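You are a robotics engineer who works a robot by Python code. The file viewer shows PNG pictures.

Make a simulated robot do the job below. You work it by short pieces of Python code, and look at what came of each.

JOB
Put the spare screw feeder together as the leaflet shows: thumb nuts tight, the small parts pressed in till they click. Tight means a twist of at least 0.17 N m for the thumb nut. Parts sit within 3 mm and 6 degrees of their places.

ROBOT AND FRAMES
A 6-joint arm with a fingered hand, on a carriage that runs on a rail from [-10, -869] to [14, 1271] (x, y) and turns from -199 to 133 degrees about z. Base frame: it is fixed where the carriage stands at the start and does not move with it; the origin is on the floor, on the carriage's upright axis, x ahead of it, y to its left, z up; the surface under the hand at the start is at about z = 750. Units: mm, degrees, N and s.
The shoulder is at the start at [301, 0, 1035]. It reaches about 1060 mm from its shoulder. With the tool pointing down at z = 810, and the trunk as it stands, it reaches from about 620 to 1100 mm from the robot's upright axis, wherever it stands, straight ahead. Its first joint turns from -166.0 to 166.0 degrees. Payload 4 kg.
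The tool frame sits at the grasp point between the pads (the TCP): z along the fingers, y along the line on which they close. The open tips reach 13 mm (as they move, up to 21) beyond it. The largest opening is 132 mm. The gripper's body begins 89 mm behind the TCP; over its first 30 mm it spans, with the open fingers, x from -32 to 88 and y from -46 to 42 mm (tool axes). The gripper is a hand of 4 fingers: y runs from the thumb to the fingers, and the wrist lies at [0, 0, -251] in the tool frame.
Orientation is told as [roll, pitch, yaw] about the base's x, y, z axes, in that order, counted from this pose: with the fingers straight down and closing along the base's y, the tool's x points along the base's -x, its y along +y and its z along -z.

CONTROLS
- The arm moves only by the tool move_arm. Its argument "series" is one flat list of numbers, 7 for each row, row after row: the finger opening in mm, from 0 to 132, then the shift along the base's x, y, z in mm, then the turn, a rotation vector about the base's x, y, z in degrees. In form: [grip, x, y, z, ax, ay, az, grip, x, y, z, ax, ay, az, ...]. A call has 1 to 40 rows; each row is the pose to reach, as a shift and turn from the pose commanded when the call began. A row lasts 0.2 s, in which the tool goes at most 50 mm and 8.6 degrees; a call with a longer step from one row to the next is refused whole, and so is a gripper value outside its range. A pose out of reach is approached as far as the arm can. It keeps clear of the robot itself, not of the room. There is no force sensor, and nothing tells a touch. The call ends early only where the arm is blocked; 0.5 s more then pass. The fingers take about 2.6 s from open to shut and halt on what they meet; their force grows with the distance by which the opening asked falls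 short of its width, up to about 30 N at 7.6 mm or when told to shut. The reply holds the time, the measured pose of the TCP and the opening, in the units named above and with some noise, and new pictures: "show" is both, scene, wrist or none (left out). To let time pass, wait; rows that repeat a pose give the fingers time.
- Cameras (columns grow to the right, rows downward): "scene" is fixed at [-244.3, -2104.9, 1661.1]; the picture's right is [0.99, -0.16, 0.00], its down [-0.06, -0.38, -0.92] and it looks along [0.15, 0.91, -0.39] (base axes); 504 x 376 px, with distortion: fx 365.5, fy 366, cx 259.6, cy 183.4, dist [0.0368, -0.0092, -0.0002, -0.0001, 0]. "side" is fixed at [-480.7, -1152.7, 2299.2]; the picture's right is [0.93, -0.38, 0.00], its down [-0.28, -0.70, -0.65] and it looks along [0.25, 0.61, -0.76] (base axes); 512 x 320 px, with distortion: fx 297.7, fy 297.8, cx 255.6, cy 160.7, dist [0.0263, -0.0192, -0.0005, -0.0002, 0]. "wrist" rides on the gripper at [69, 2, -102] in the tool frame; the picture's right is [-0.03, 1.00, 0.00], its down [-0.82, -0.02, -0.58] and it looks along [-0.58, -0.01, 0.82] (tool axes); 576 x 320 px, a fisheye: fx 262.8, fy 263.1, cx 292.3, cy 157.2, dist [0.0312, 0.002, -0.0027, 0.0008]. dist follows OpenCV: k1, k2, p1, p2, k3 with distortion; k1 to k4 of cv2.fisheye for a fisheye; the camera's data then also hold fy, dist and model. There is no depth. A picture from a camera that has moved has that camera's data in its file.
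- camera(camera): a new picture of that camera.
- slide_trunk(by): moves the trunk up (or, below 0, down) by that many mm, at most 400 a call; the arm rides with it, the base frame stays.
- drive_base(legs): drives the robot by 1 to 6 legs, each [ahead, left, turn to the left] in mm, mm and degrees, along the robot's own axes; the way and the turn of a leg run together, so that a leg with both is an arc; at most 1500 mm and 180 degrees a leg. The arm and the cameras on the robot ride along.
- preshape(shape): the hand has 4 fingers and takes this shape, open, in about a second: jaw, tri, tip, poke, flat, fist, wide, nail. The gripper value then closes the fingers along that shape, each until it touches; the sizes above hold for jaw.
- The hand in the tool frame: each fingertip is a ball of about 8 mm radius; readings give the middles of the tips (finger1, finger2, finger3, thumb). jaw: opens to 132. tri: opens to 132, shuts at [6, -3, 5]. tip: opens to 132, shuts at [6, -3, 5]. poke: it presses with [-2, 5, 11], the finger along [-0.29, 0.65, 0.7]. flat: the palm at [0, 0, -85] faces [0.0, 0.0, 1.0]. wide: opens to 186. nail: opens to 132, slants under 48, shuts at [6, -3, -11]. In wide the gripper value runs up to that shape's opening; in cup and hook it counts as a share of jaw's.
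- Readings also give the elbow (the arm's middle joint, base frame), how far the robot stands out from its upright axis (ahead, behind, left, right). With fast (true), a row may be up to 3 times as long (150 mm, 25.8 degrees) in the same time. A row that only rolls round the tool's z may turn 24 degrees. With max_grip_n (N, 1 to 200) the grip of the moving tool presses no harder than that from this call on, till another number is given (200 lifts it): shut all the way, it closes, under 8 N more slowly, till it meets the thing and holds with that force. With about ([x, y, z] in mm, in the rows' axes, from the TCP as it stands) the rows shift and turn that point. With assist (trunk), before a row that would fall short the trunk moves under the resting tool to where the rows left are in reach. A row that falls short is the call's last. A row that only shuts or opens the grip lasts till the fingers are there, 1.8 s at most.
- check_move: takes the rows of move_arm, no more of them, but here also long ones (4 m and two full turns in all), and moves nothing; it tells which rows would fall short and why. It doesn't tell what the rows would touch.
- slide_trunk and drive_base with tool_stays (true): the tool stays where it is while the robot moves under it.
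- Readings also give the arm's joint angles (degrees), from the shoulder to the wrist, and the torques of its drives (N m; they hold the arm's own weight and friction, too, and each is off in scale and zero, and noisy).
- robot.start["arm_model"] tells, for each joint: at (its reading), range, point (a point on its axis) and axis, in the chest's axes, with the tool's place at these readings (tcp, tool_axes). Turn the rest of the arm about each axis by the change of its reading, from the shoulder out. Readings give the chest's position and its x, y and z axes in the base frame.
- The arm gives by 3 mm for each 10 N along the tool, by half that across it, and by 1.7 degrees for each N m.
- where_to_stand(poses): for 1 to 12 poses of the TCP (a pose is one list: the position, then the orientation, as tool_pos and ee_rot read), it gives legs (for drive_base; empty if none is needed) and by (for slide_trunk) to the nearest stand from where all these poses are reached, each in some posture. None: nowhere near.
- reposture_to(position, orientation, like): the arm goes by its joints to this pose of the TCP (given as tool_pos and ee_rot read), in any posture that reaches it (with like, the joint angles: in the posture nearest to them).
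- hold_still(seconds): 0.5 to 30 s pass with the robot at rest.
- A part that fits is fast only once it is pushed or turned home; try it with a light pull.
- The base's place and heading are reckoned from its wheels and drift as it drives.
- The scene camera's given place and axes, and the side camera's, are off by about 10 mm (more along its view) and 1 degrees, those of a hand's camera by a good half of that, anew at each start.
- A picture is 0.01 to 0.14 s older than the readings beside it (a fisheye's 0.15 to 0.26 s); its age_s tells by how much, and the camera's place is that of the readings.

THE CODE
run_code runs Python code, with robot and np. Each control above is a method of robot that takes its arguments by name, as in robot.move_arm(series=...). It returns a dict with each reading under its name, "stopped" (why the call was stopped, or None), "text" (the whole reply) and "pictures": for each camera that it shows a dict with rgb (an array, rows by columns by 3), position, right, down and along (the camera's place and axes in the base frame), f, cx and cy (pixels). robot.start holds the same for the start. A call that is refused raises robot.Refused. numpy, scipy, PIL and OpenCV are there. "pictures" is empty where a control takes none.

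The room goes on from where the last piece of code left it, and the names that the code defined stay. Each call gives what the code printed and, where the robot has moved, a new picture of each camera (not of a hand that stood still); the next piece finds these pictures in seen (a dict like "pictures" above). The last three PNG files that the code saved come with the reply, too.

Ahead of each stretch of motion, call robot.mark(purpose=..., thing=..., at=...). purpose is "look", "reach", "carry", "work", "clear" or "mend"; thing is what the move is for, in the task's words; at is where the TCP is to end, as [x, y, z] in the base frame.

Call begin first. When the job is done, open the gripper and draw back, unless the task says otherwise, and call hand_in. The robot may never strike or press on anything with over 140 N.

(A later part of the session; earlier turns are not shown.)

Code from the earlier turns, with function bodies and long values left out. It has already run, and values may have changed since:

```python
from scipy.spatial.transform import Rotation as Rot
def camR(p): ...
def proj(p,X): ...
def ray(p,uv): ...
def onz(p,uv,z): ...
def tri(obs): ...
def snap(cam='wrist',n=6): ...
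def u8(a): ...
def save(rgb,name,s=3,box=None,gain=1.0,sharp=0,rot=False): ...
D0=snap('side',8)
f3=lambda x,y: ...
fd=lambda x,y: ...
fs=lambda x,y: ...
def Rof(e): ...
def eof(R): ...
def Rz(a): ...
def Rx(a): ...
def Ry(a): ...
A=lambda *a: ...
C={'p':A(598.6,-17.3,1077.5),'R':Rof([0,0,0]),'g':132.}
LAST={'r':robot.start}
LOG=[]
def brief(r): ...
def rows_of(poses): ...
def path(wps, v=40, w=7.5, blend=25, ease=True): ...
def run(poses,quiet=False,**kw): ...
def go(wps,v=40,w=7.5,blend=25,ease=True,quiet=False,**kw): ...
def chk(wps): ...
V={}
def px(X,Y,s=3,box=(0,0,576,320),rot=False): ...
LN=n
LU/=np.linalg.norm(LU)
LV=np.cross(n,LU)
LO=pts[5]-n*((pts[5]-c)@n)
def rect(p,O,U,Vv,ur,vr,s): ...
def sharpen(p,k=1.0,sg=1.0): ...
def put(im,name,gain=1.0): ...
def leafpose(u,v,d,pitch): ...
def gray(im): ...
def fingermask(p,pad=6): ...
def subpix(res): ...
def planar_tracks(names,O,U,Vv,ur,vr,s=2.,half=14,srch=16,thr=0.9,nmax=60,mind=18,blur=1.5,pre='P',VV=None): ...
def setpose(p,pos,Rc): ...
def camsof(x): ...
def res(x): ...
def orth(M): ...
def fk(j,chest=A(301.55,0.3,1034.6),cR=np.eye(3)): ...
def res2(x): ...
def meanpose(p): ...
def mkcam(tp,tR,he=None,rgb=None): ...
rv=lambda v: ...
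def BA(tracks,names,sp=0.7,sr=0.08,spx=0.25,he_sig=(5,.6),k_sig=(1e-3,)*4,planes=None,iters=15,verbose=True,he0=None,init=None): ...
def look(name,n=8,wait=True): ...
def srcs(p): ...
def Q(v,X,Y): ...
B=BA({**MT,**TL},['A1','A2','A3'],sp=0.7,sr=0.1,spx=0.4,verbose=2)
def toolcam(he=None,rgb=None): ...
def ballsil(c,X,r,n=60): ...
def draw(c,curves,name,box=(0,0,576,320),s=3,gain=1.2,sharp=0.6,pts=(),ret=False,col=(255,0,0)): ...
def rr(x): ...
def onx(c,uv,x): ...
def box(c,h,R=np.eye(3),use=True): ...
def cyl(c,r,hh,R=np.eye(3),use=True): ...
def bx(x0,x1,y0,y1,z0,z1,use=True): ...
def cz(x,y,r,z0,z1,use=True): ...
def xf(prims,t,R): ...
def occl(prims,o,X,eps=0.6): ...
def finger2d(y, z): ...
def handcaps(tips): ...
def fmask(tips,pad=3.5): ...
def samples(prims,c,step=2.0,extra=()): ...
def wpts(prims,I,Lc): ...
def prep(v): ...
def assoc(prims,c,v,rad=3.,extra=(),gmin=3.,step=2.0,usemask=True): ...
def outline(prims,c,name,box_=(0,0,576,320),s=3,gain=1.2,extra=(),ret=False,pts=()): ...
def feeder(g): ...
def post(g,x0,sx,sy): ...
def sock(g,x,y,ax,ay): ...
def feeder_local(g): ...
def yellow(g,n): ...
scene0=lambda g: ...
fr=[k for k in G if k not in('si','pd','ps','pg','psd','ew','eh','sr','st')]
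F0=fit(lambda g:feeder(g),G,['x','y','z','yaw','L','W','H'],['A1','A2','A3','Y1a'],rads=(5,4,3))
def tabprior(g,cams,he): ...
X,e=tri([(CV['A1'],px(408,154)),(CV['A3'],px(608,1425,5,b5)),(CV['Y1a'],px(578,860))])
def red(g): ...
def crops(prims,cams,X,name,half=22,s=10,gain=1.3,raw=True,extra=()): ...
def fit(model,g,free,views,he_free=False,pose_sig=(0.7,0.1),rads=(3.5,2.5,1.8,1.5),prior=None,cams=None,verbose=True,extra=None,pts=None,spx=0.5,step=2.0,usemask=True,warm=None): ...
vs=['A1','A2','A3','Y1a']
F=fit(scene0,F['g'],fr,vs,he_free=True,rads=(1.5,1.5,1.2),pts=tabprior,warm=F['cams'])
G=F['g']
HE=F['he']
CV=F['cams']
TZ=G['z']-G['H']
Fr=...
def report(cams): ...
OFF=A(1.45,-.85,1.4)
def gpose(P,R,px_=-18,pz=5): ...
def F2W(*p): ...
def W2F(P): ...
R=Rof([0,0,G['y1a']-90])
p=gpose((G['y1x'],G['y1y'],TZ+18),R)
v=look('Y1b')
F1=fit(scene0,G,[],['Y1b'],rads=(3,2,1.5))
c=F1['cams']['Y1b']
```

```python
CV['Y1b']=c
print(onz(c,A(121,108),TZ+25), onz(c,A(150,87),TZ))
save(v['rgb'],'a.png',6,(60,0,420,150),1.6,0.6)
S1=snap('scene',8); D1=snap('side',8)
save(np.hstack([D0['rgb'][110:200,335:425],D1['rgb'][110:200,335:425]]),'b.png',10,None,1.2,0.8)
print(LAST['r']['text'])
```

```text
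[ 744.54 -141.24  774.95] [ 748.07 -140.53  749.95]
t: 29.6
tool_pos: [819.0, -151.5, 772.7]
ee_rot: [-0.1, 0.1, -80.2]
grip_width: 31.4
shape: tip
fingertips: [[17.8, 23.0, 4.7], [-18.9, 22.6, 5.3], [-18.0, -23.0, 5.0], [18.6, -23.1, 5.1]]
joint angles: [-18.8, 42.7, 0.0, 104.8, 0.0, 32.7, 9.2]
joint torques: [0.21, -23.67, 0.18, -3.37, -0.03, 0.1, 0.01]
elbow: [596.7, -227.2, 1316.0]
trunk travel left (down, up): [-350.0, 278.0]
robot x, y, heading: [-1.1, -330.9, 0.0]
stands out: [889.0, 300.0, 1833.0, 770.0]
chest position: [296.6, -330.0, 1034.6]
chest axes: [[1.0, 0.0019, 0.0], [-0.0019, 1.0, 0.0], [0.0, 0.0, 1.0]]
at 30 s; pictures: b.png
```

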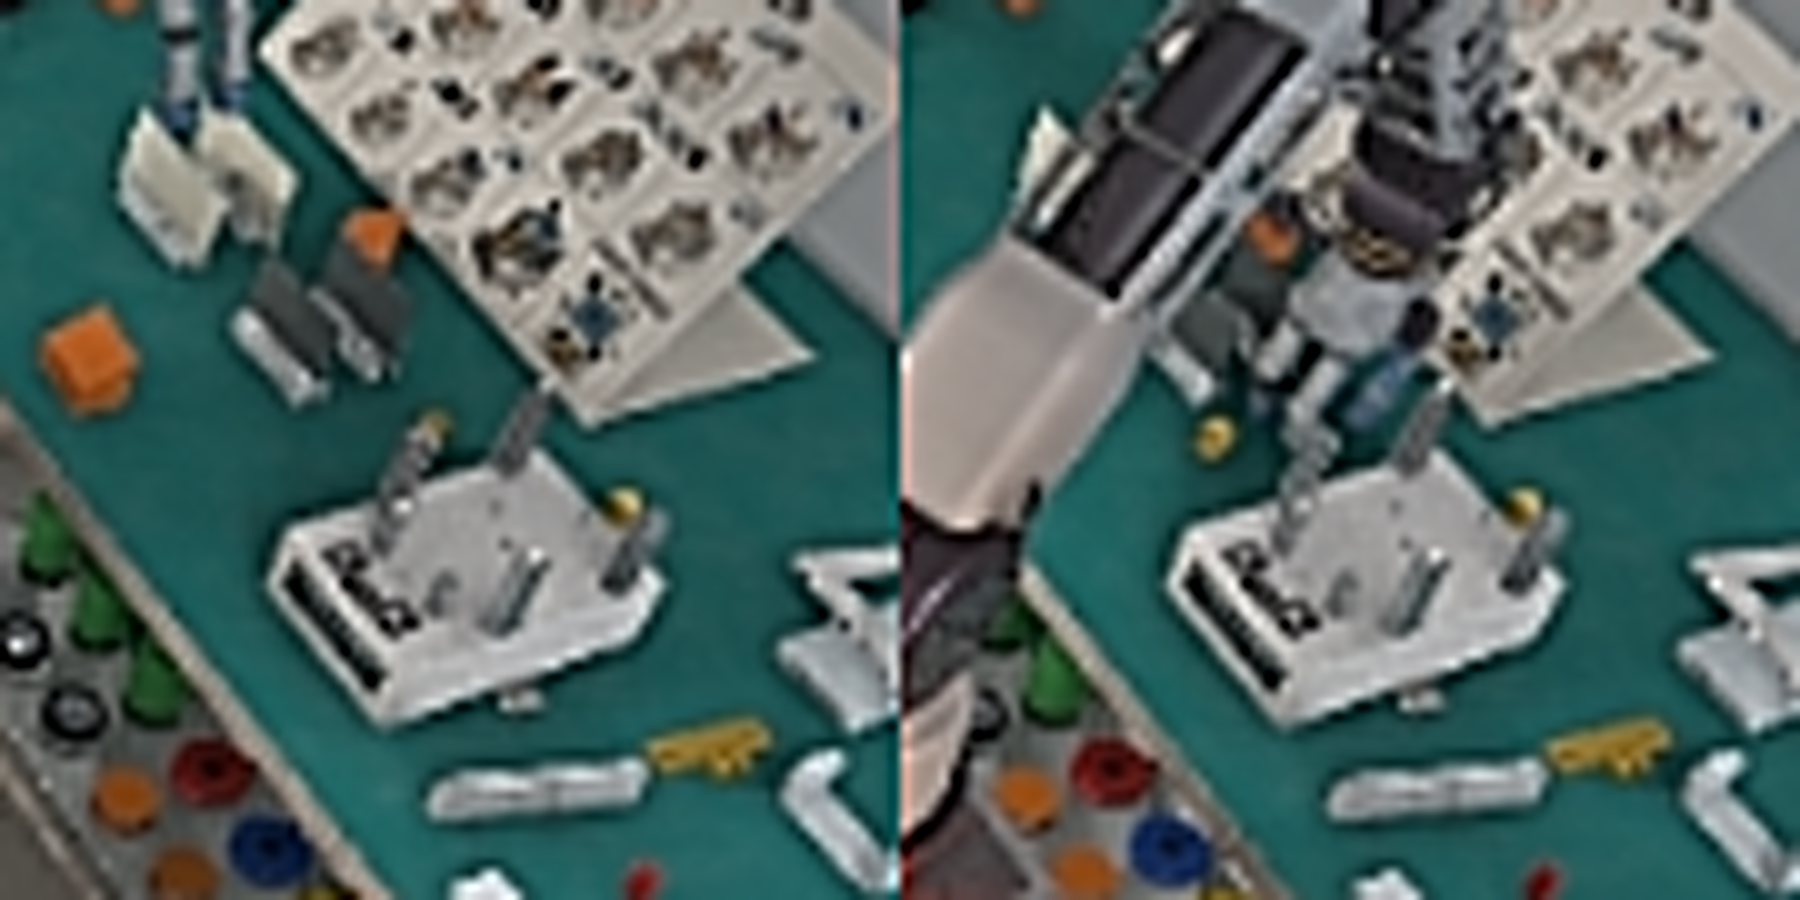

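```python
best=None
for a in (-10,10,30,50):
    g=dict(G,y1x=744.5,y1y=-141.,y1a=a)
    f=fit(lambda g:yellow(g,'y1'),g,['y1x','y1y','y1a'],['Y1b'],cams=CV,rads=(5,4,3,2,1.5),step=1,usemask=False,prior={'y1a':20})
    if best is None or a==10: best=f
crops(yellow(best['g'],'y1'),[c],(744,-141,762),'a.png',36,8,1.6)
CV['w0']=mkcam(*meanpose(V['w0']),rgb=V['w0']['rgb'])
for nm,a,b in [('wall1 top -y',('w0',f3(711,453)),('Y1b',A(98,62))),('wall2 top -y',('w0',f3(724,533)),('Y1b',A(366,92)))]:
    print(nm,tri([(CV[a[0]],a[1]),(CV[b[0]],b[1])]))
print(onz(CV['w0'],np.array([f3(863,452),f3(862,533)]),825))
save(v['rgb'],'b.png',5,(60,0,420,150),1.6,0.6)
```

```text
y1x=745.32(0.12) y1y=-141.57(0.08) y1a=10.40(0.61)
   Y1b 149 med 0.36 
y1x=745.33(0.12) y1y=-141.57(0.09) y1a=10.44(0.61)
   Y1b 149 med 0.37 
y1x=745.21(0.12) y1y=-141.31(0.10) y1a=15.83(0.82)
   Y1b 139 med 0.39 
y1x=745.74(0.19) y1y=-141.91(0.16) y1a=56.11(1.05)
   Y1b 85 med 0.51 
wall1 top -y (array([ 775.56, -103.27,  824.14]), [array([ 0., -0.]), array([-0. ,  0.3])])
wall2 top -y (array([ 836.03, -105.03,  820.86]), [array([-0.1,  0. ]), array([ 0. , -0.9])])
[[776.74 -19.28 825.  ]
 [834.23 -21.68 825.  ]]
at 30 s; pictures: a.png, b.png
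```

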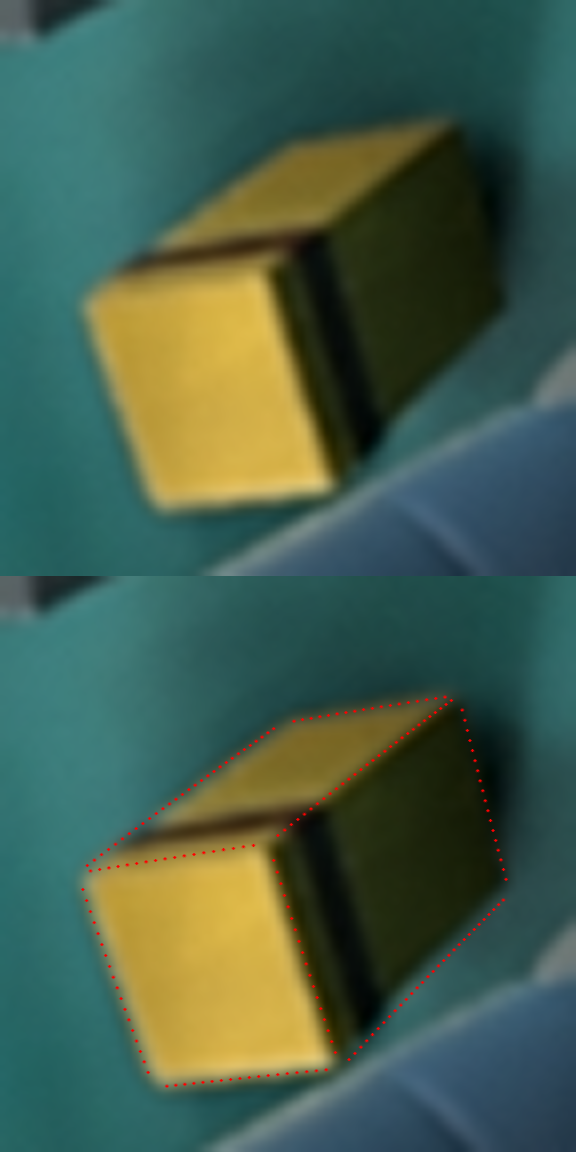

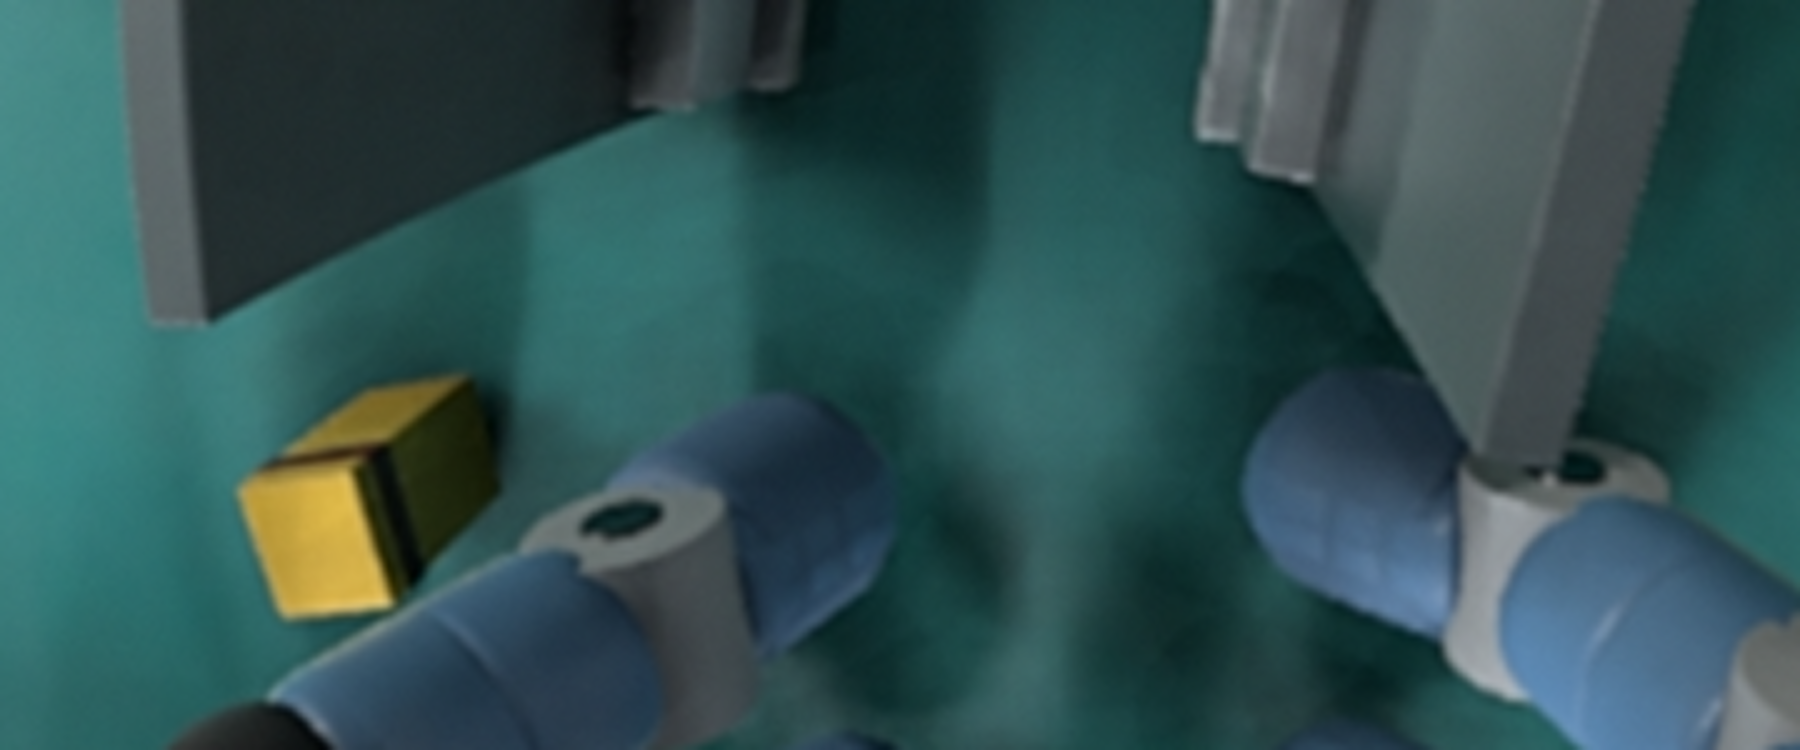

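```python
G.update({k:best['g'][k] for k in('y1x','y1y','y1a')})
def sdf(prims,X):
    out=[]
    for k,c,h,Q,u in prims:
        l=(X-c)@Q
        q=abs(l)-h if k=='b' else np.stack([np.hypot(l[:,0],l[:,1])-h[0],abs(l[:,2])-h[2]],1)
        out.append(np.linalg.norm(np.maximum(q,0),axis=1)+np.minimum(q.max(1),0))
    return np.array(out)
_hc={}
def tipsof(gn,gf=None,z=5):
    gf=gn if gf is None else gf
    return [[18,gn/2+8,z],[-18,gf/2+8,z],[-18,-gf/2-8,z],[18,-gn/2-8,z]]
def spheres(tips):
    key=tuple(np.round(np.ravel(tips)*2).astype(int))
    if key not in _hc:
        S=[]
        for a,b,r in handcaps(tips):
            n=int(np.linalg.norm(b-a)/4)+2
            for t in np.linspace(0,1,n): S.append([*(a+(b-a)*t),8 if (r<9 and t==1) else r])
        for x in np.linspace(-24,27,6):
            for y in np.linspace(-38,36,8):
                for z in(-93,-115,-135): S.append([x,y,z,8])
        for x in np.linspace(40,80,5):
            for y in(-14,2,18):
                for z in(-97,-115): S.append([x,y,z,8])
        _hc[key]=np.array(S)
    return _hc[key]
def clear(p,R,tips,prims):
    S=spheres(tips); d=sdf(prims,p+S[:,:3]@R.T)-S[:,3]; i,j=np.unravel_index(d.argmin(),d.shape); return d[i,j],i,S[j,:3]
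def pathclear(poses,prims,tips=None,sub=3):
    best=(1e9,); p0,R0_,g0=C['p'],C['R'],C['g']
    for n_,(p,R,g) in enumerate(poses):
        for t in np.arange(1,sub+1)/sub:
            Rt=rv(t*Rot.from_matrix(R@R0_.T).as_rotvec(degrees=True))@R0_; pt=p0+(p-p0)*t
            d,i,s=clear(pt,Rt,tips or tipsof(round(g0+(g-g0)*t)),prims)
            if d<best[0]: best=(round(d,1),'row',n_,'of',len(poses),'prim',prims[i][1].round(0),'hand',s.round(0))
        p0,R0_,g0=p,R,g
    return best
def studs(g=None):
    P=[cz(70.3,-58,2.5,70,87),cz(166,58,2.5,70,87)]; return xf(P,F2W(0,0,0),Rz(G['yaw']))
OBS={'walls':[bx(773,778,-104,-19,750,825),bx(762,790,-102,-20,750,768),bx(833,838,-106,-21,750,825),bx(822,850,-104,-22,750,768),bx(770,790,35,140,750,826),bx(828,850,30,140,750,826)],
     'leaf':[box(LO+214*LU+165*LV-10*LN+A(4,8,0),(220,170,10),np.array([LU,LV,LN]).T)],'table':[bx(560,1300,-900,900,700,TZ)]}
def world(*skip): return feeder(G)+studs()+[p for k,P in OBS.items() if k not in skip for p in P]
OBS['y1']=yellow(G,'y1'); OBS['y2']=yellow(G,'y2')
R=Rof([0,0,G['y1a']]); p=gpose((G['y1x'],G['y1y'],TZ+18),R); print(p)
wp=[(C['p']+A(-4,-8,50),Rof([0,0,-76]),None),((765,-158,835),Rof([0,0,-35]),None),(p+A(0,0,42),R,None),(p,R,None)]
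ps=path(wp,v=30,w=8); print(pathclear(ps,world('table')))
robot.mark(purpose='mend',thing='first yellow part',at=list(p))
r=run(ps)
v=look('Y1c'); brief(LAST['r'])
F1=fit(scene0,G,['y1x','y1y','y1a'],['Y1c'],rads=(3,2,1.5),prior={'y1x':.7,'y1y':.7,'y1a':2}); c=F1['cams']['Y1c']
print('part in tool',(A(F1['g']['y1x'],F1['g']['y1y'],TZ+25)-c['tp'])@c['tR'])
outline(scene0(F1['g']),c,'a.png',(130,60,450,280),5,1.5)
```

```text
[ 727.63 -144.83  772.95]
(np.float64(4.4), 'row', 11, 'of', 16, 'prim', array([776., -62., 788.]), 'hand', array([-18.,  38.,  -5.]))
t 33.2 pos [728.4, -142.5, 771.9] rot [-0.1, -0.3, 10.8] grip 31.4 stop None | cmd [ 727.6 -144.8  772.9] [ 0.   0.  10.4]
t 33.7 pos [728.4, -142.6, 772.1] rot [-0.1, -0.3, 10.8] grip 31.4 stop None | cmd [ 727.6 -144.8  772.9] [ 0.   0.  10.4]
y1x=746.02(0.31) y1y=-141.02(0.29) y1a=9.57(0.69)
   Y1c 152 med 0.25 [-0.86  0.38  0.12 -0.02 -0.03  0.  ]
part in tool [-19.54  -1.8   -2.67]
at 34 s; pictures: scene, wrist, side, a.png
```

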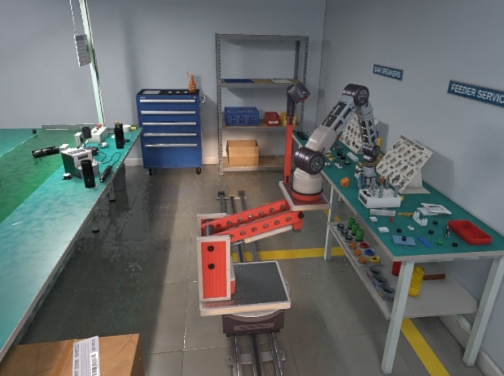

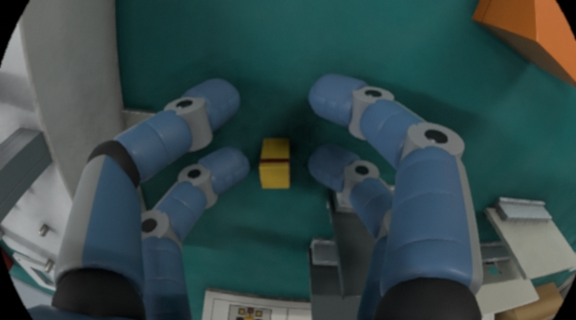

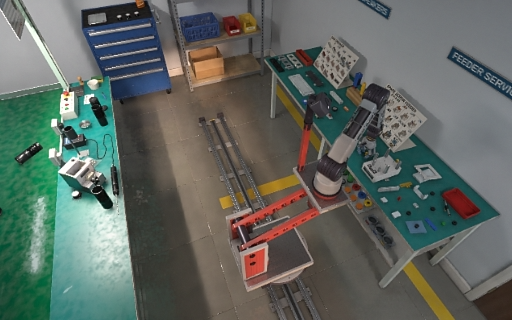

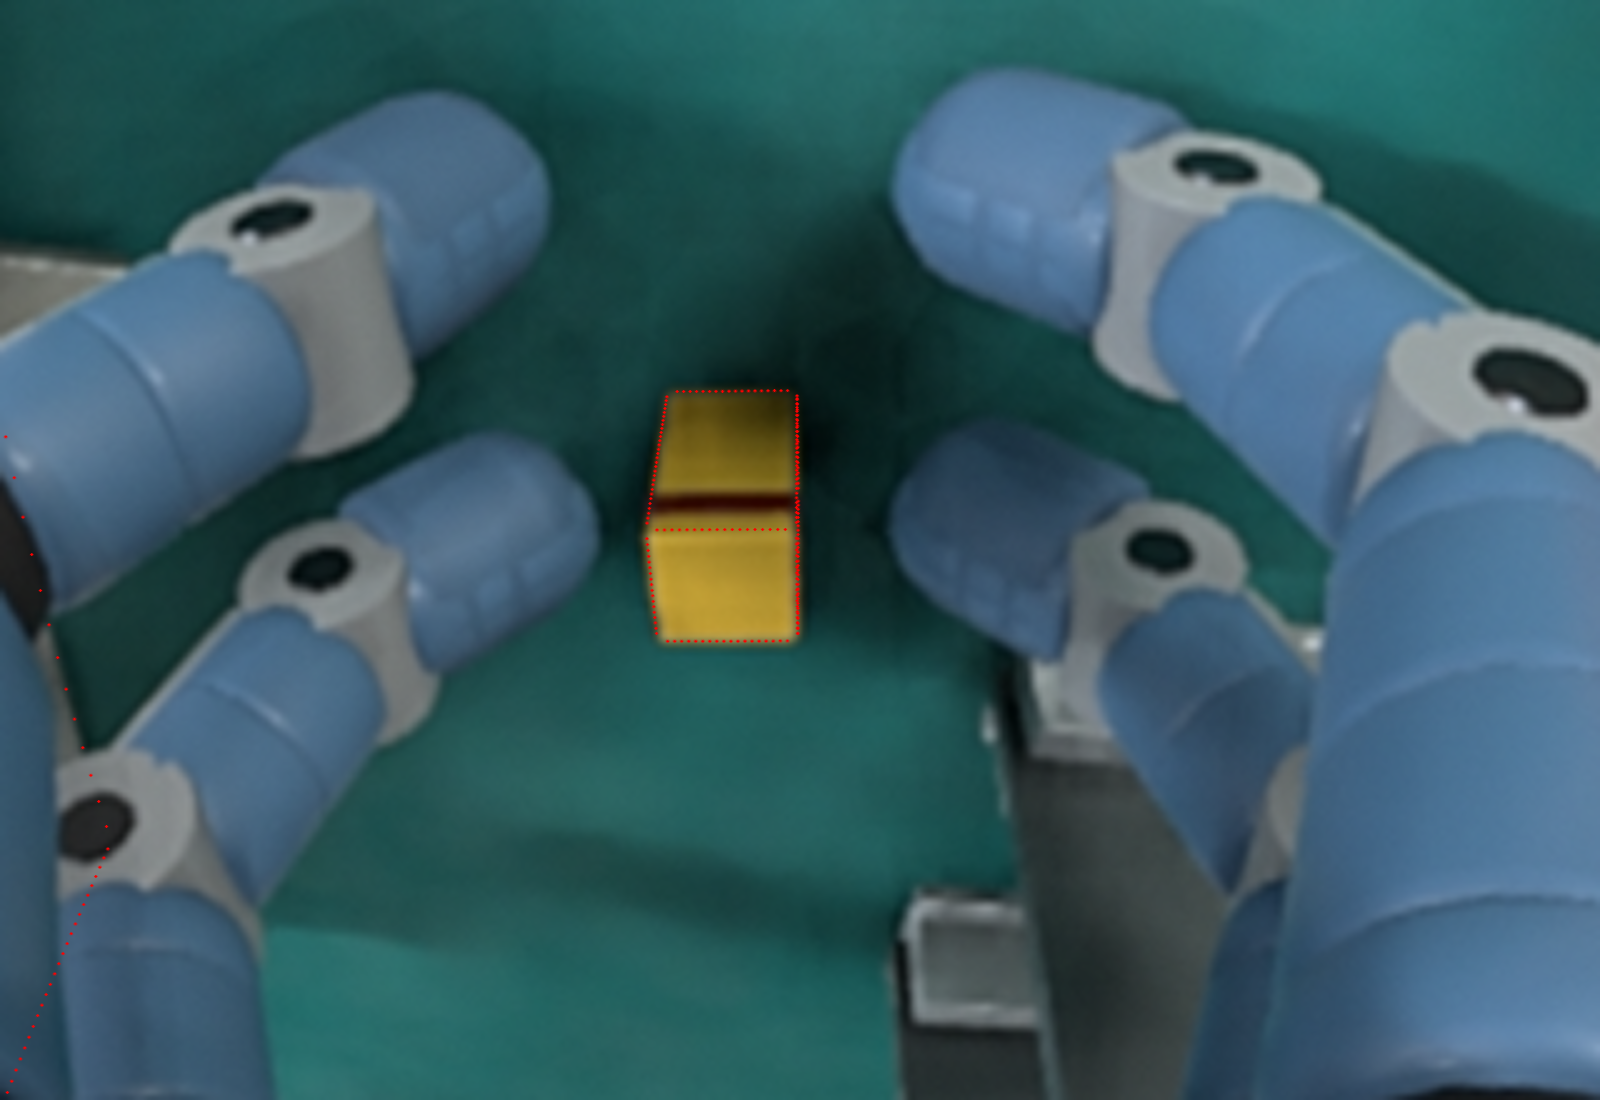

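```python
G.update({k:F1['g'][k] for k in('y1x','y1y','y1a')}); CV['Y1c']=c
p=C['p']+C['R']@A(-1.5,-1.8,0); R=Rz(-0.8)@C['R']
robot.mark(purpose='reach',thing='first yellow part',at=list(p))
r=run([(p,R,26),(p,R,20),(p,R,4)])
v=look('Y1d'); brief(LAST['r']); print(v['tips'])
F1=fit(scene0,G,['y1x','y1y','y1a'],['Y1d'],rads=(3,2,1.5),prior={'y1x':2,'y1y':2,'y1a':4}); c=F1['cams']['Y1d']
print('part in tool',(A(F1['g']['y1x'],F1['g']['y1y'],TZ+25)-c['tp'])@c['tR'])
outline(scene0(F1['g']),c,'a.png',(130,60,450,280),5,1.5)
```

```text
t 39.6 pos [728.6, -145.6, 772.7] rot [0.0, -0.1, 10.0] grip 15.9 stop None | cmd [ 729.4 -146.3  772.9] [0.  0.  9.6]
t 40.3 pos [728.6, -145.6, 772.7] rot [0.0, -0.1, 10.0] grip 15.9 stop None | cmd [ 729.4 -146.3  772.9] [0.  0.  9.6]
[[18.1, 2.4, -1.5], [-17.7, 11.9, 2.7], [-17.9, -10.4, 2.6], [17.3, -6.8, 1.0]]
y1x=747.24(0.43) y1y=-141.05(0.47) y1a=9.44(3.03)
   Y1d 102 med 0.26 [-0.83  0.99 -0.21 -0.   -0.05 -0.01]
part in tool [-18.76  -0.05  -2.42]
at 42 s; pictures: scene, wrist, side, a.png
```

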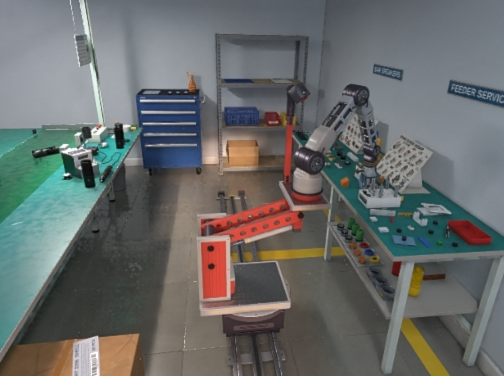

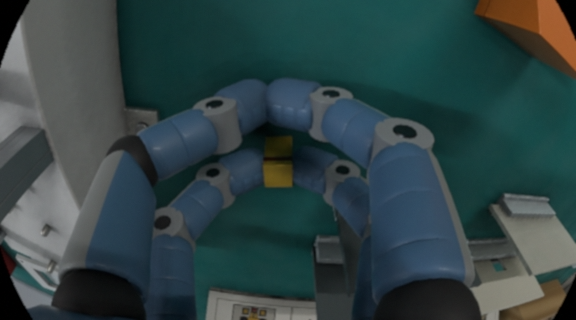

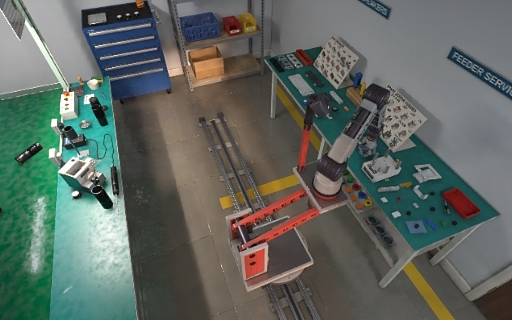

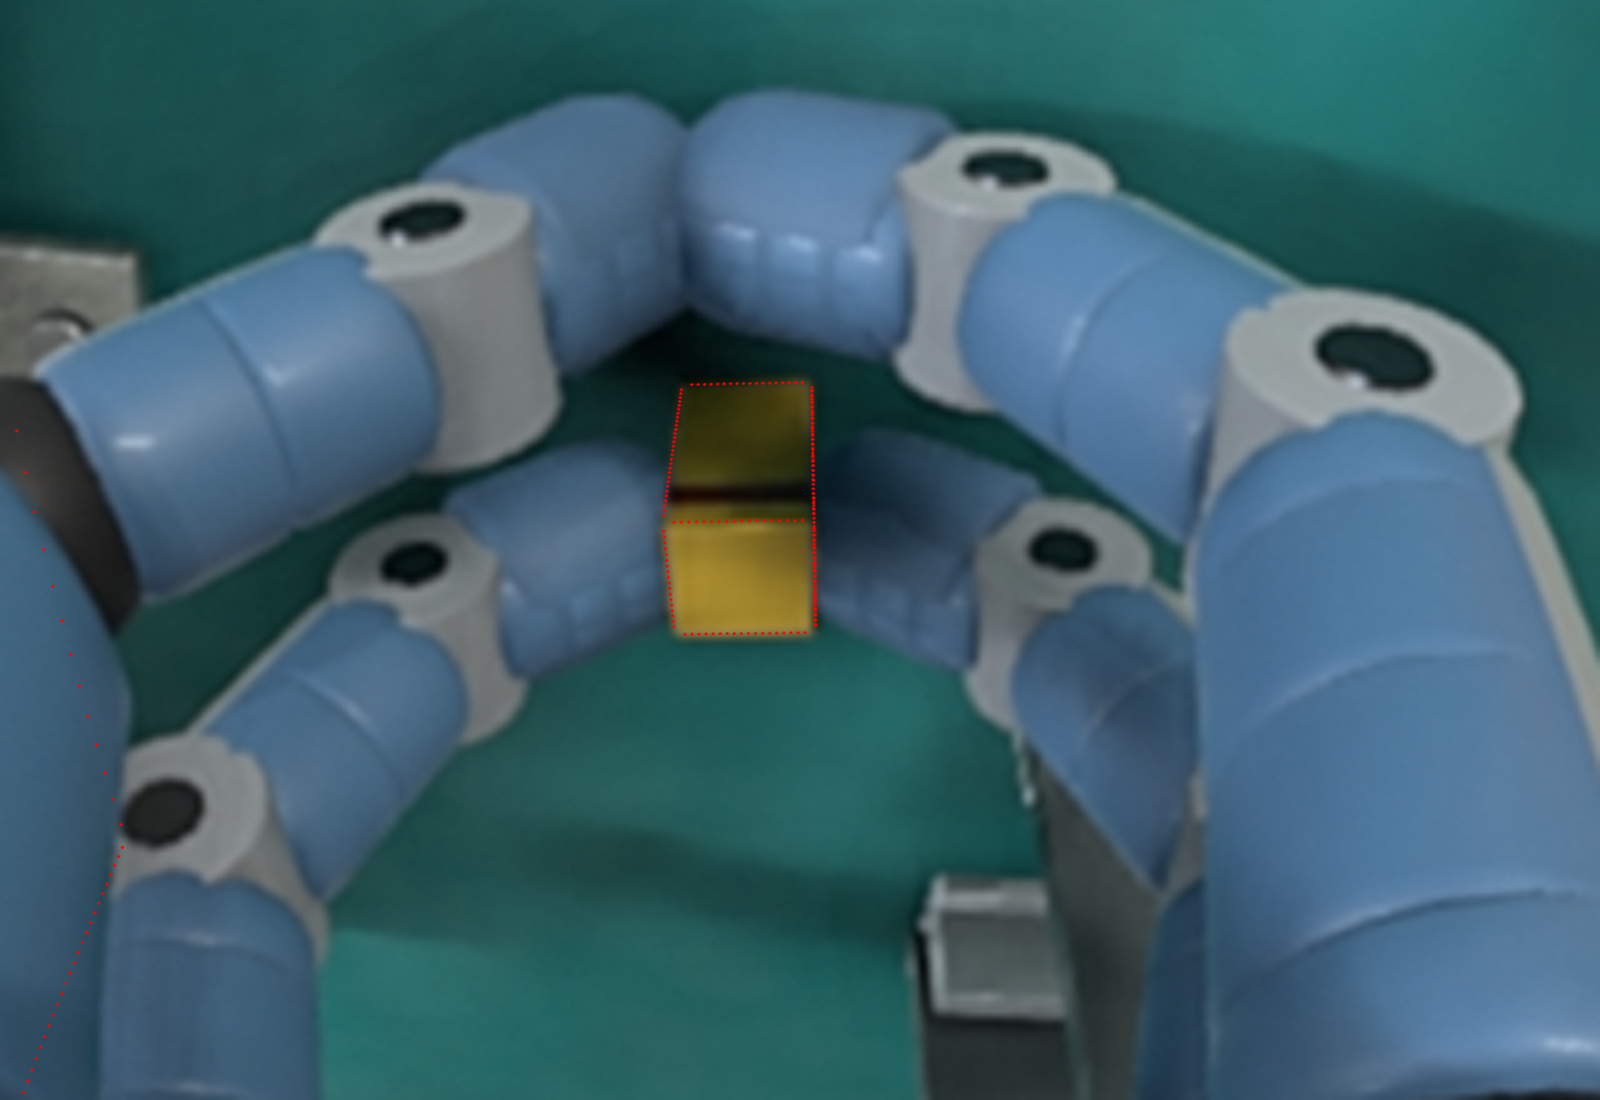

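```python
PL={}   # parts in place, as prims in the base frame
def placed(): return [p for P in PL.values() for p in P]
def world(*skip): return feeder(G)+studs()+[p for k,P in PL.items() if k not in skip for p in P]+[p for k,P in OBS.items() if k not in skip for p in P]
H={}
def hold(prims,Pw,Rw,c):
    H.update(prims=prims,t=(A(Pw)-c['tp'])@c['tR'],R=c['tR'].T@Rw)
def toolfor(Pw,Rw):
    R=Rw@H['R'].T; return A(Pw)-R@H['t'],R
def heldw(c): return xf(H['prims'],c['tp']+c['tR']@H['t'],c['tR']@H['R'])
def localize(name,rads=(4,3,2,1.5,1.2),model=None,verbose=True,sig=(0.9,0.12)):
    c0=mkcam(*meanpose(V[name])); ex=(heldw(c0) if H else [])+studs()
    ex=[(k,c_,h+1.0,Q,False) for k,c_,h,Q,u in ex]
    f=fit(model or (lambda g:feeder(G)+placed()),G,[],[name],rads=rads,extra=ex,verbose=False,pose_sig=sig); c=f['cams'][name]; CV[name]=c
    if verbose: print(name,'tool-cmd',c['tp']-V[name]['cp'],Rot.from_matrix(c['tR']@V[name]['cR'].T).as_rotvec(degrees=True),'tool-mean',c['tp']-c0['tp'],Rot.from_matrix(c['tR']@c0['tR'].T).as_rotvec(degrees=True))
    return c
def inhand(name,sig=(1,1,1,2,2,2),rads=(3,2,1.5,1.2),piv=None,usemask=False,verbose=True,extra=(),step=1,update=True):
    c=CV[name]; t0,Q0=H['t'],H['R']; piv=t0 if piv is None else A(piv); ks=['tx','ty','tz','ax','ay','az']
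    def pose(g):
        Q=rv([g['ax'],g['ay'],g['az']]); return piv+Q@(t0-piv)+A(g['tx'],g['ty'],g['tz']),Q@Q0
    def m(g):
        t,Q=pose(g); return xf(H['prims'],c['tp']+c['tR']@t,c['tR']@Q)
    f=fit(m,dict.fromkeys(ks,0.),ks,[name],cams={name:c},rads=rads,prior=dict(zip(ks,sig)),step=step,usemask=usemask,verbose=verbose,extra=extra)
    t,Q=pose(f['g'])
    if update: H['t'],H['R']=t,Q
    return c['tp']+c['tR']@t,c['tR']@Q
def where(c):
    P=c['tp']+c['tR']@H['t']; Q=c['tR']@H['R']; return P,Q
def inF(P,Q): return W2F(P),Rot.from_matrix(Rz(-G['yaw'])@Q).as_euler('xyz',degrees=True)
def corr(c,Pw,Rw):
    # command that takes the held part from where it is seen to (Pw,Rw)
    p1,R1=toolfor(Pw,Rw); return C['p']+(p1-c['tp']),R1@c['tR'].T@C['R']
def safe(wp,skip=(),minc=1.5,tips=None,**kw):
    mk={k:kw.pop(k) for k in list(kw) if k in('v','w','blend','ease')}
    ps=path(wp,**mk); pc=pathclear(ps,world(*skip),tips); print('clear',pc)
    if H:
        pts_=np.array([c_+Q@(h*A(a,b,d)) for k,c_,h,Q,u in H['prims'] for a in(-1,0,1) for b in(-1,0,1) for d in(-1,1)])@H['R'].T+H['t']
        W_=world('table',*skip); print(' part clear by row',[round(float(sdf(W_,p+pts_@R.T).min())) for p,R,g in ps])
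    assert pc[0]>minc
    return run(ps,**kw)
YP=[box((0,0,12.5),(7.15,7.15,12.5))]
CV['Y1d']=c; hold(YP,(F1['g']['y1x'],F1['g']['y1y'],TZ),Rz(F1['g']['y1a']),c); print(H['t']); OBS.pop('y1')
RF=Rz(G['yaw'])
p,R=toolfor(F2W(17,25.8,10),RF); print(p,eof(R))
robot.mark(purpose='carry',thing='first yellow part',at=list(p))
r=safe([(C['p']+A(-4,0,35),None,None),((680,-170,845),Rof([0,0,4]),None),((p[0],-225,p[2]+14),R,None),(p+A(0,0,12),R,None),(p,R,None)],tips=v['tips'],v=30,blend=18)
v=look('Y1e'); c=localize('Y1e'); P,Q=inhand('Y1e',piv=(-18,0,4)); print(inF(P,Q),v['tips'])
outline(feeder(G)+heldw(c),c,'a.png',(160,90,400,270),7,1.3); save(v['rgb'],'b.png',7,(160,90,400,270),1.3,.6)
```

```text
[-18.67  -0.03  22.58]
[ 642.67 -271.04  842.59] [-0.04 -0.19 -0.12]
clear (np.float64(11.5), 'row', 4, 'of', 10, 'prim', array([ 718., -238.,  845.]), 'hand', array([-18., -41., -41.]))
 part clear by row [34, 37, 55, 63, 48, 30, 23, 16, 11, 5]
t 44.9 pos [642.2, -269.9, 843.2] rot [-0.1, -0.3, 0.2] grip 15.9 stop None | cmd [ 642.7 -271.   842.6] [-0.  -0.2 -0.1]
Y1e tool-cmd [-0.38  0.27  0.33] [-0.07 -0.09  0.4 ] tool-mean [-0.11 -0.48  0.6 ] [0.03 0.06 0.16]
tx=-0.11(0.42) ty=-0.10(0.07) tz=-0.17(0.56) ax=-0.59(0.39) ay=1.15(0.60) az=0.95(0.58)
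   Y1e 159 med 0.26 
(array([16.39, 26.25, 10.52]), array([ 0.51,  1.07, -0.54])) [[18.1, 2.4, -1.5], [-17.7, 11.9, 2.7], [-17.9, -10.4, 2.6], [17.3, -6.8, 1.0]]
at 47 s; pictures: scene, wrist, side, a.png, b.png
```

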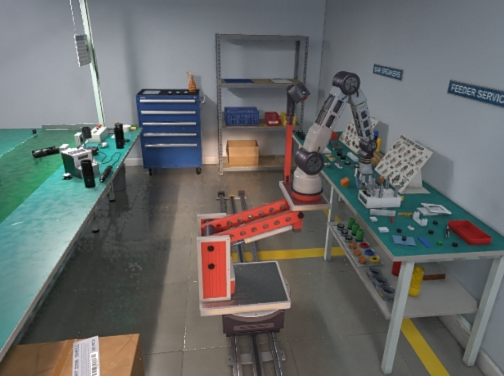

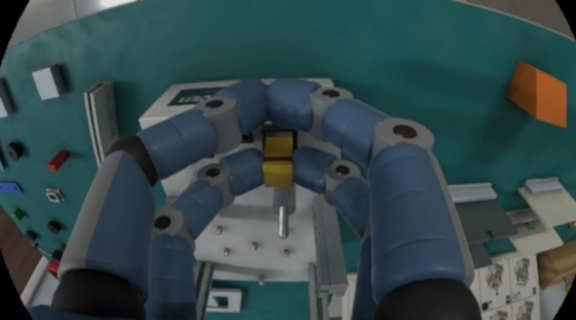

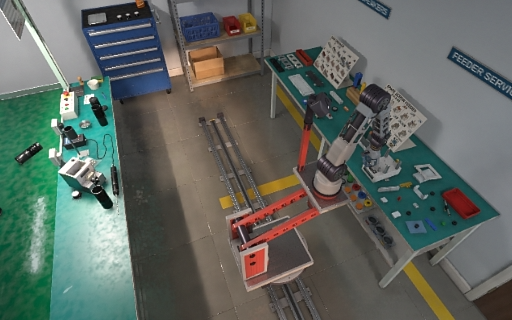

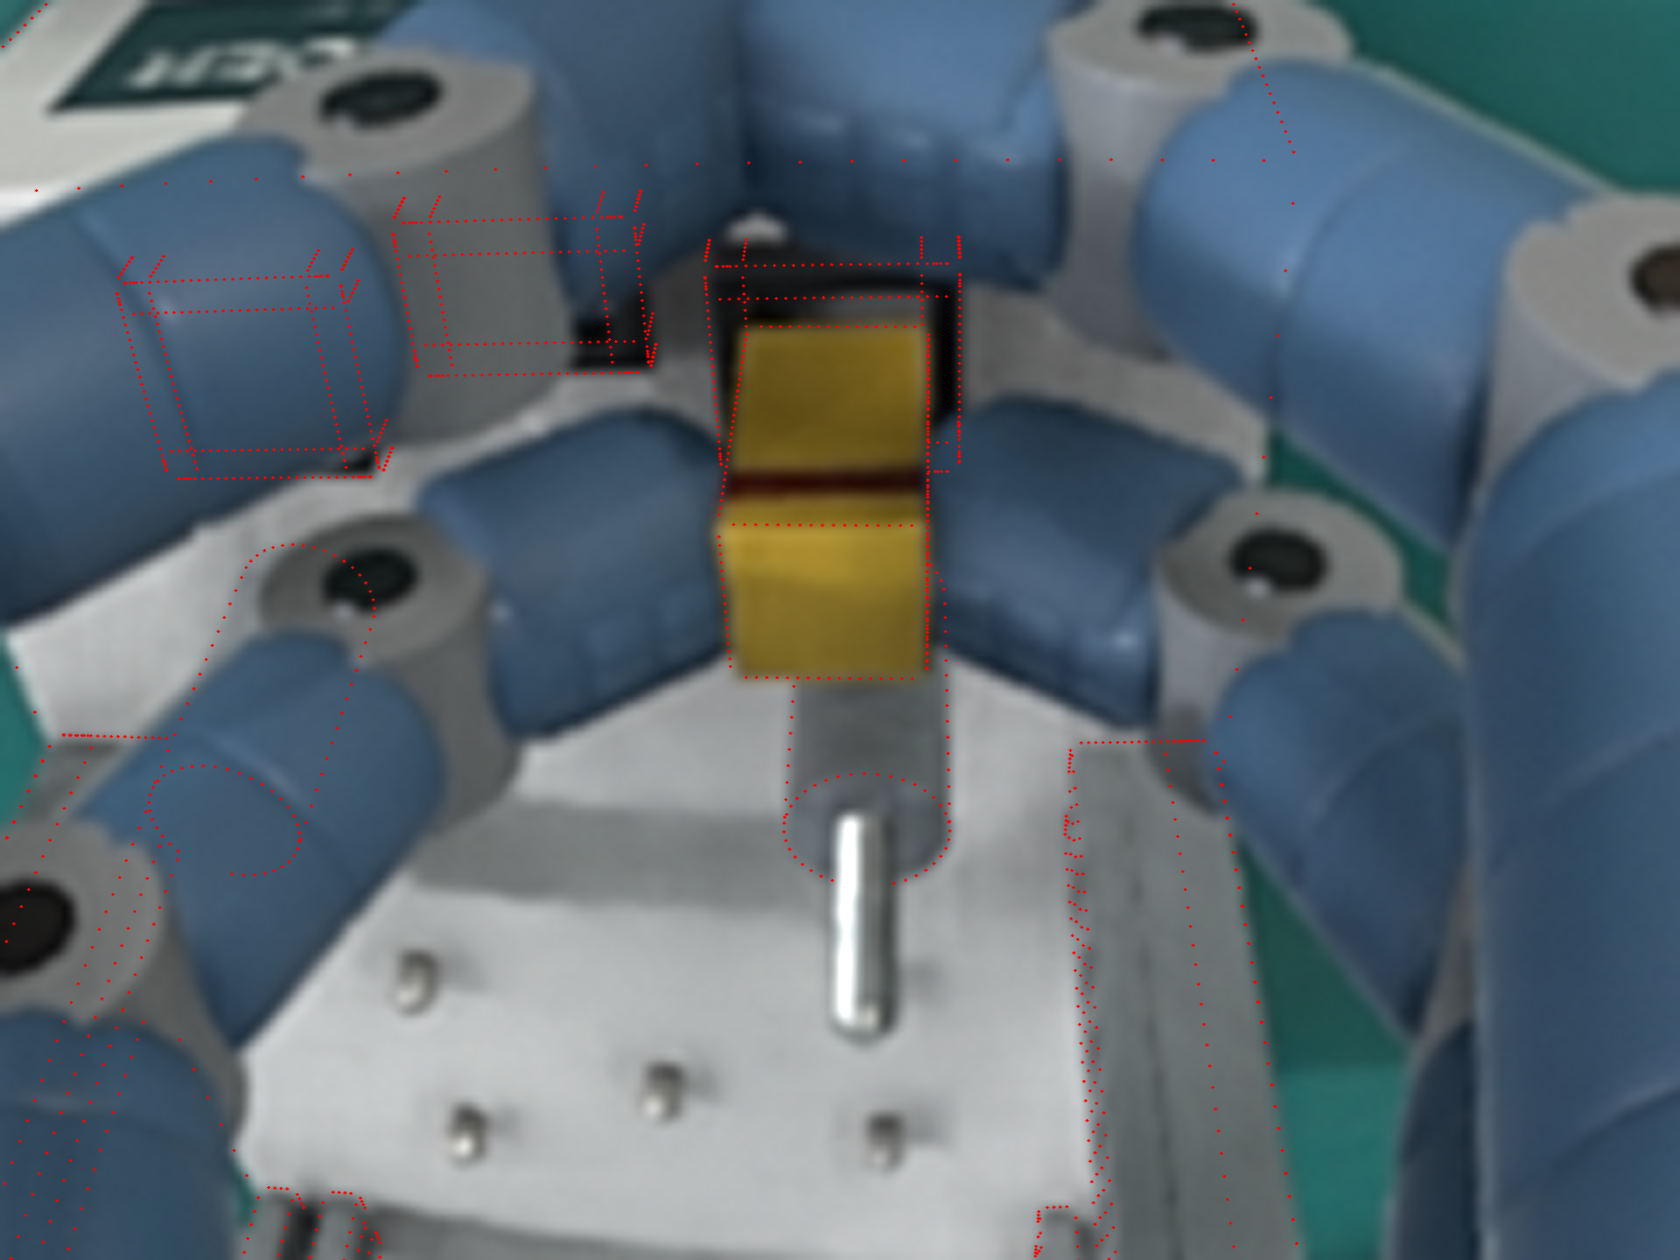

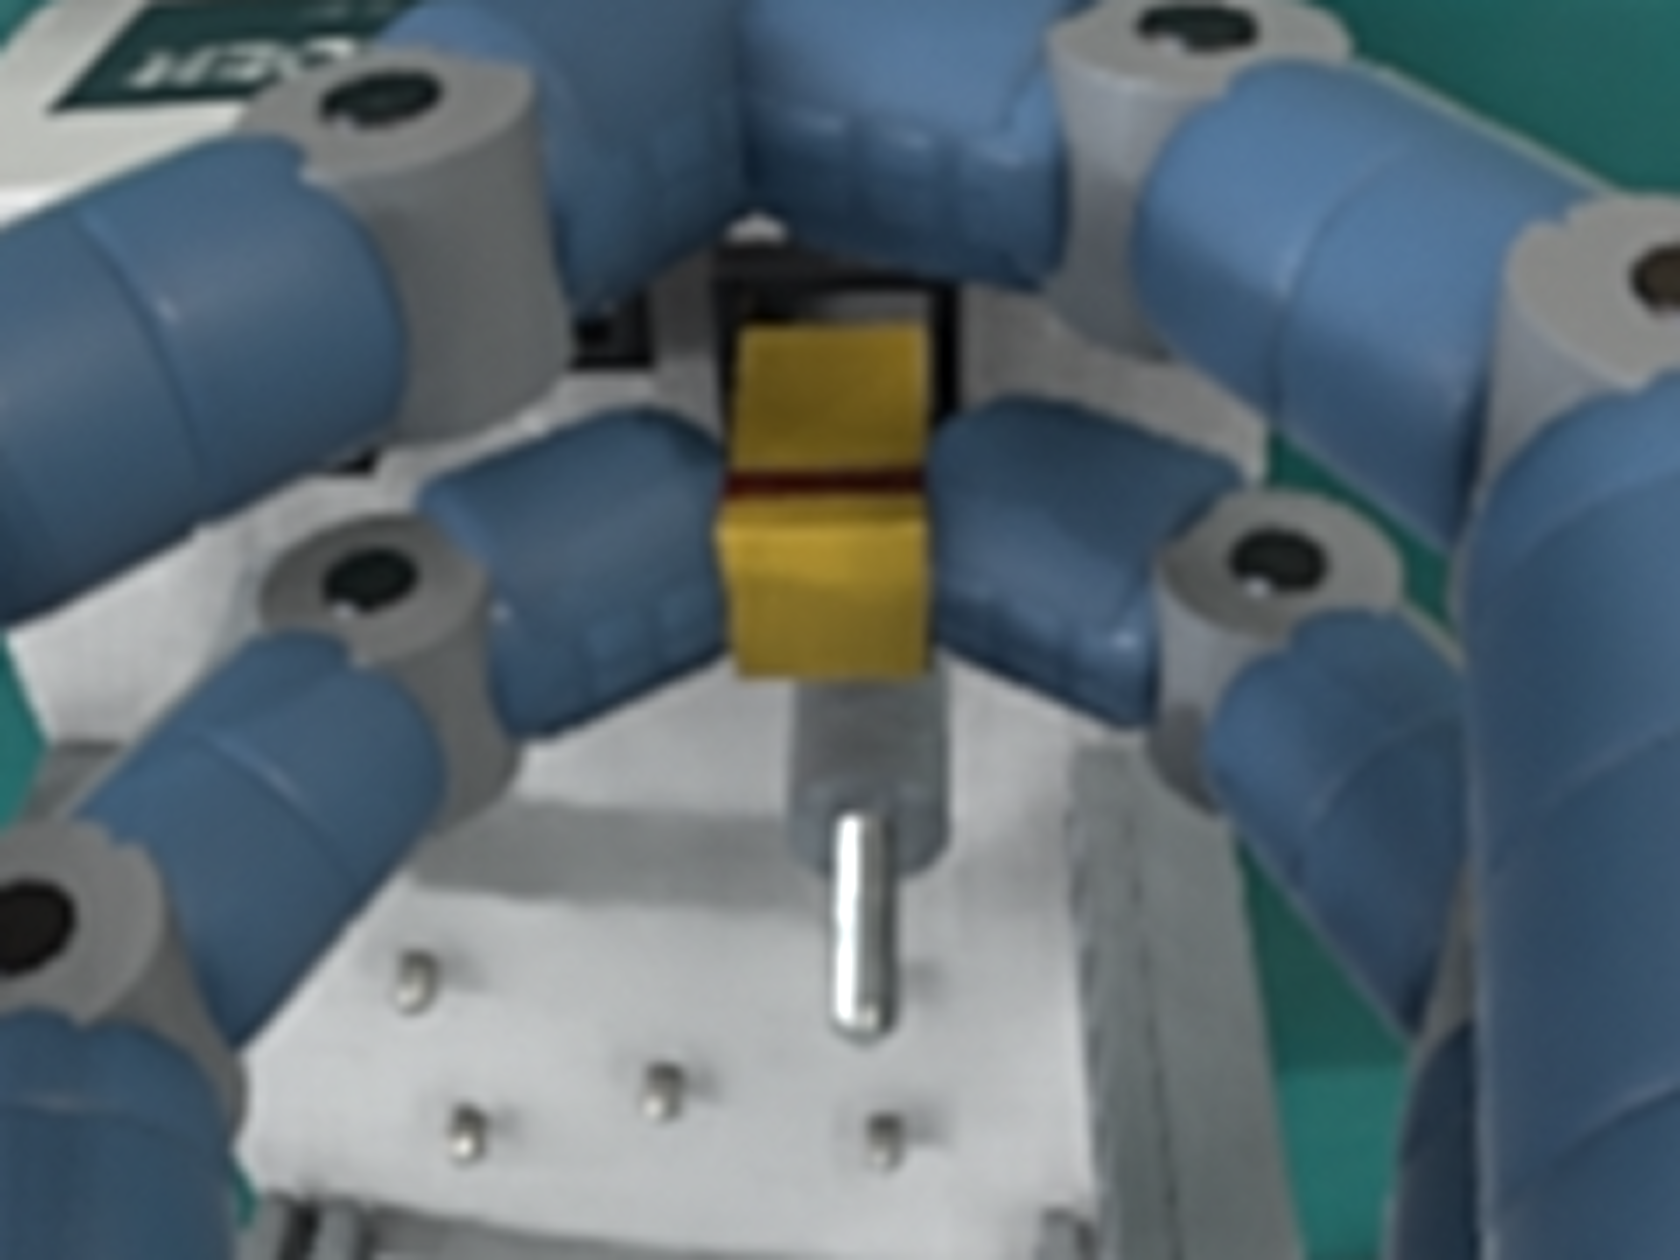

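```python
EX={'Y1e':[(k,c_,h+1,Q,False) for k,c_,h,Q,u in heldw(CV['Y1e'])]}
frG=['x','y','z','yaw','L','W','H','sx','sy','so','sh','rx','rox','roy','ox','oy','orad','oh','px0','px1','py','pw','ph','pl','pc','sw']
vs=['A1','A2','A3','Y1a','Y1b','Y1c','Y1e']
F=fit(lambda g:feeder(g),G,frG,vs,he_free=True,rads=(1.8,1.5,1.2),pts=tabprior,warm=CV,extra=lambda k:EX.get(k,[])+studs(),step=1.5)
G=F['g']; HE=F['he']; CV.update(F['cams']); TZ=G['z']-G['H']; RF=Rz(G['yaw'])
c=CV['Y1e']; P,Q=inhand('Y1e',piv=(-18,0,4)); print(inF(P,Q))
outline(feeder(G)+heldw(c),c,'a.png',(235,115,315,195),14,1.5)
report({k:CV[k] for k in vs})
```

```text
x=644.35(0.49) y=-296.18(0.64) z=810.09(1.06) yaw=-0.82(0.20) L=196.01(0.35) W=63.95(0.14) H=59.99(0.26) sx=16.92(0.13) sy=25.79(0.09) so=10.30(0.06) sh=5.42(0.22) rx=9.26(0.14) rox=7.38(0.10) roy=10.12(0.12) ox=46.08(0.17) oy=28.05(0.10) orad=6.89(0.06) oh=30.15(0.29) px0=65.64(0.16) px1=170.77(0.31) py=62.55(0.12) pw=14.82(0.05) ph=70.12(0.19) pl=5.17(0.07) pc=9.84(0.07) sw=3.01(0.11)
HE [  63.78    8.58 -102.29] [0.54 0.7  1.13] [-0.03  0.04  0.21] [0.06 0.07 0.19]
   A1 1003 med 0.27 [-0.2  -0.43 -0.17  0.01  0.01 -0.05]
   A2 1245 med 0.2 [ 0.06  0.28 -0.4   0.02 -0.01 -0.03]
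   A3 1237 med 0.26 [-0.04 -0.26 -0.16 -0.    0.02 -0.04]
   Y1a 311 med 0.13 [ 0.14  0.23 -0.01 -0.02  0.01 -0.04]
   Y1b 117 med 0.2 [-0.02  0.17 -0.21  0.01 -0.    0.03]
   Y1c 81 med 0.22 [-0.18  0.38  0.35 -0.01 -0.01  0.  ]
   Y1e 413 med 0.26 [ 0.24 -0.38  0.57  0.02  0.03  0.1 ]
tx=-0.02(0.42) ty=0.41(0.07) tz=-0.05(0.56) ax=-0.10(0.38) ay=0.20(0.61) az=0.37(0.57)
   Y1e 159 med 0.23 
(array([16.4 , 26.26, 10.54]), array([ 0.59,  1.24, -0.7 ]))
A1 cmd:[-0.2  -0.37  0.13][ 0.01  0.14 -0.1 ] meas:[0.25 1.38 0.73][ 0.01 -0.06  0.1 ] cam:[ 0.53  0.31 -0.18][-0.05 -0.01  0.18] fk:[ 0.   -0.09 -0.06][ 0.01 -0.06 -0.1 ]
A2 cmd:[-0.53 -0.03  0.81][-0.02  0.23 -0.05] meas:[0.02 0.02 0.94][-0.02  0.03  0.05] cam:[ 0.23 -1.33 -0.41][-0.04 -0.06  0.11] fk:[-0.22  0.45  0.47][ 0.02 -0.05 -0.07]
A3 cmd:[ 0.17  1.09 -0.3 ][-0.04  0.11 -0.01] meas:[-0.58  0.64  0.3 ][-0.04 -0.09  0.19] cam:[ 0.03 -0.19 -0.11][0.05 0.02 0.03] fk:[ 0.71 -0.16  0.59][ 0.02 -0.08 -0.11]
Y1a cmd:[-0.3  -0.05 -0.72][ 0.01 -0.15  0.07] meas:[-0.35 -0.    0.88][ 0.1  -0.04  0.17] cam:[-0.   -0.66 -0.15][ 0.01  0.05 -0.04] fk:[ 0.07 -0.08 -0.4 ][-0.05  0.04 -0.03]
Y1b cmd:[0.1  0.28 0.76][-0.03 -0.14 -0.07] meas:[-0.61 -0.05  0.52][ 0.06 -0.03  0.07] cam:[ 0.57 -0.34 -0.25][ 0.    0.06 -0.04] fk:[ 0.08 -0.39  0.07][-0.09  0.05 -0.13]
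Y1c cmd:[ 0.45 -1.95  0.5 ][ 0.03  0.18 -0.22] meas:[ 1.22  0.28 -0.34][-0.01 -0.14  0.14] cam:[-0.7   0.44 -0.79][0.05 0.05 0.03] fk:[-0.19 -1.21 -0.36][-0.    0.05 -0.08]
Y1e cmd:[ 0.03 -0.37 -0.3 ][ 0.07  0.12 -0.34] meas:[-0.34  0.77  0.41][-0.09 -0.09 -0.12] cam:[-0.7   0.66 -1.84][-0.03 -0.05 -0.01] fk:[ 0.26  0.02 -0.37][ 0.02 -0.01 -0.05]
at 47 s; pictures: a.png
```

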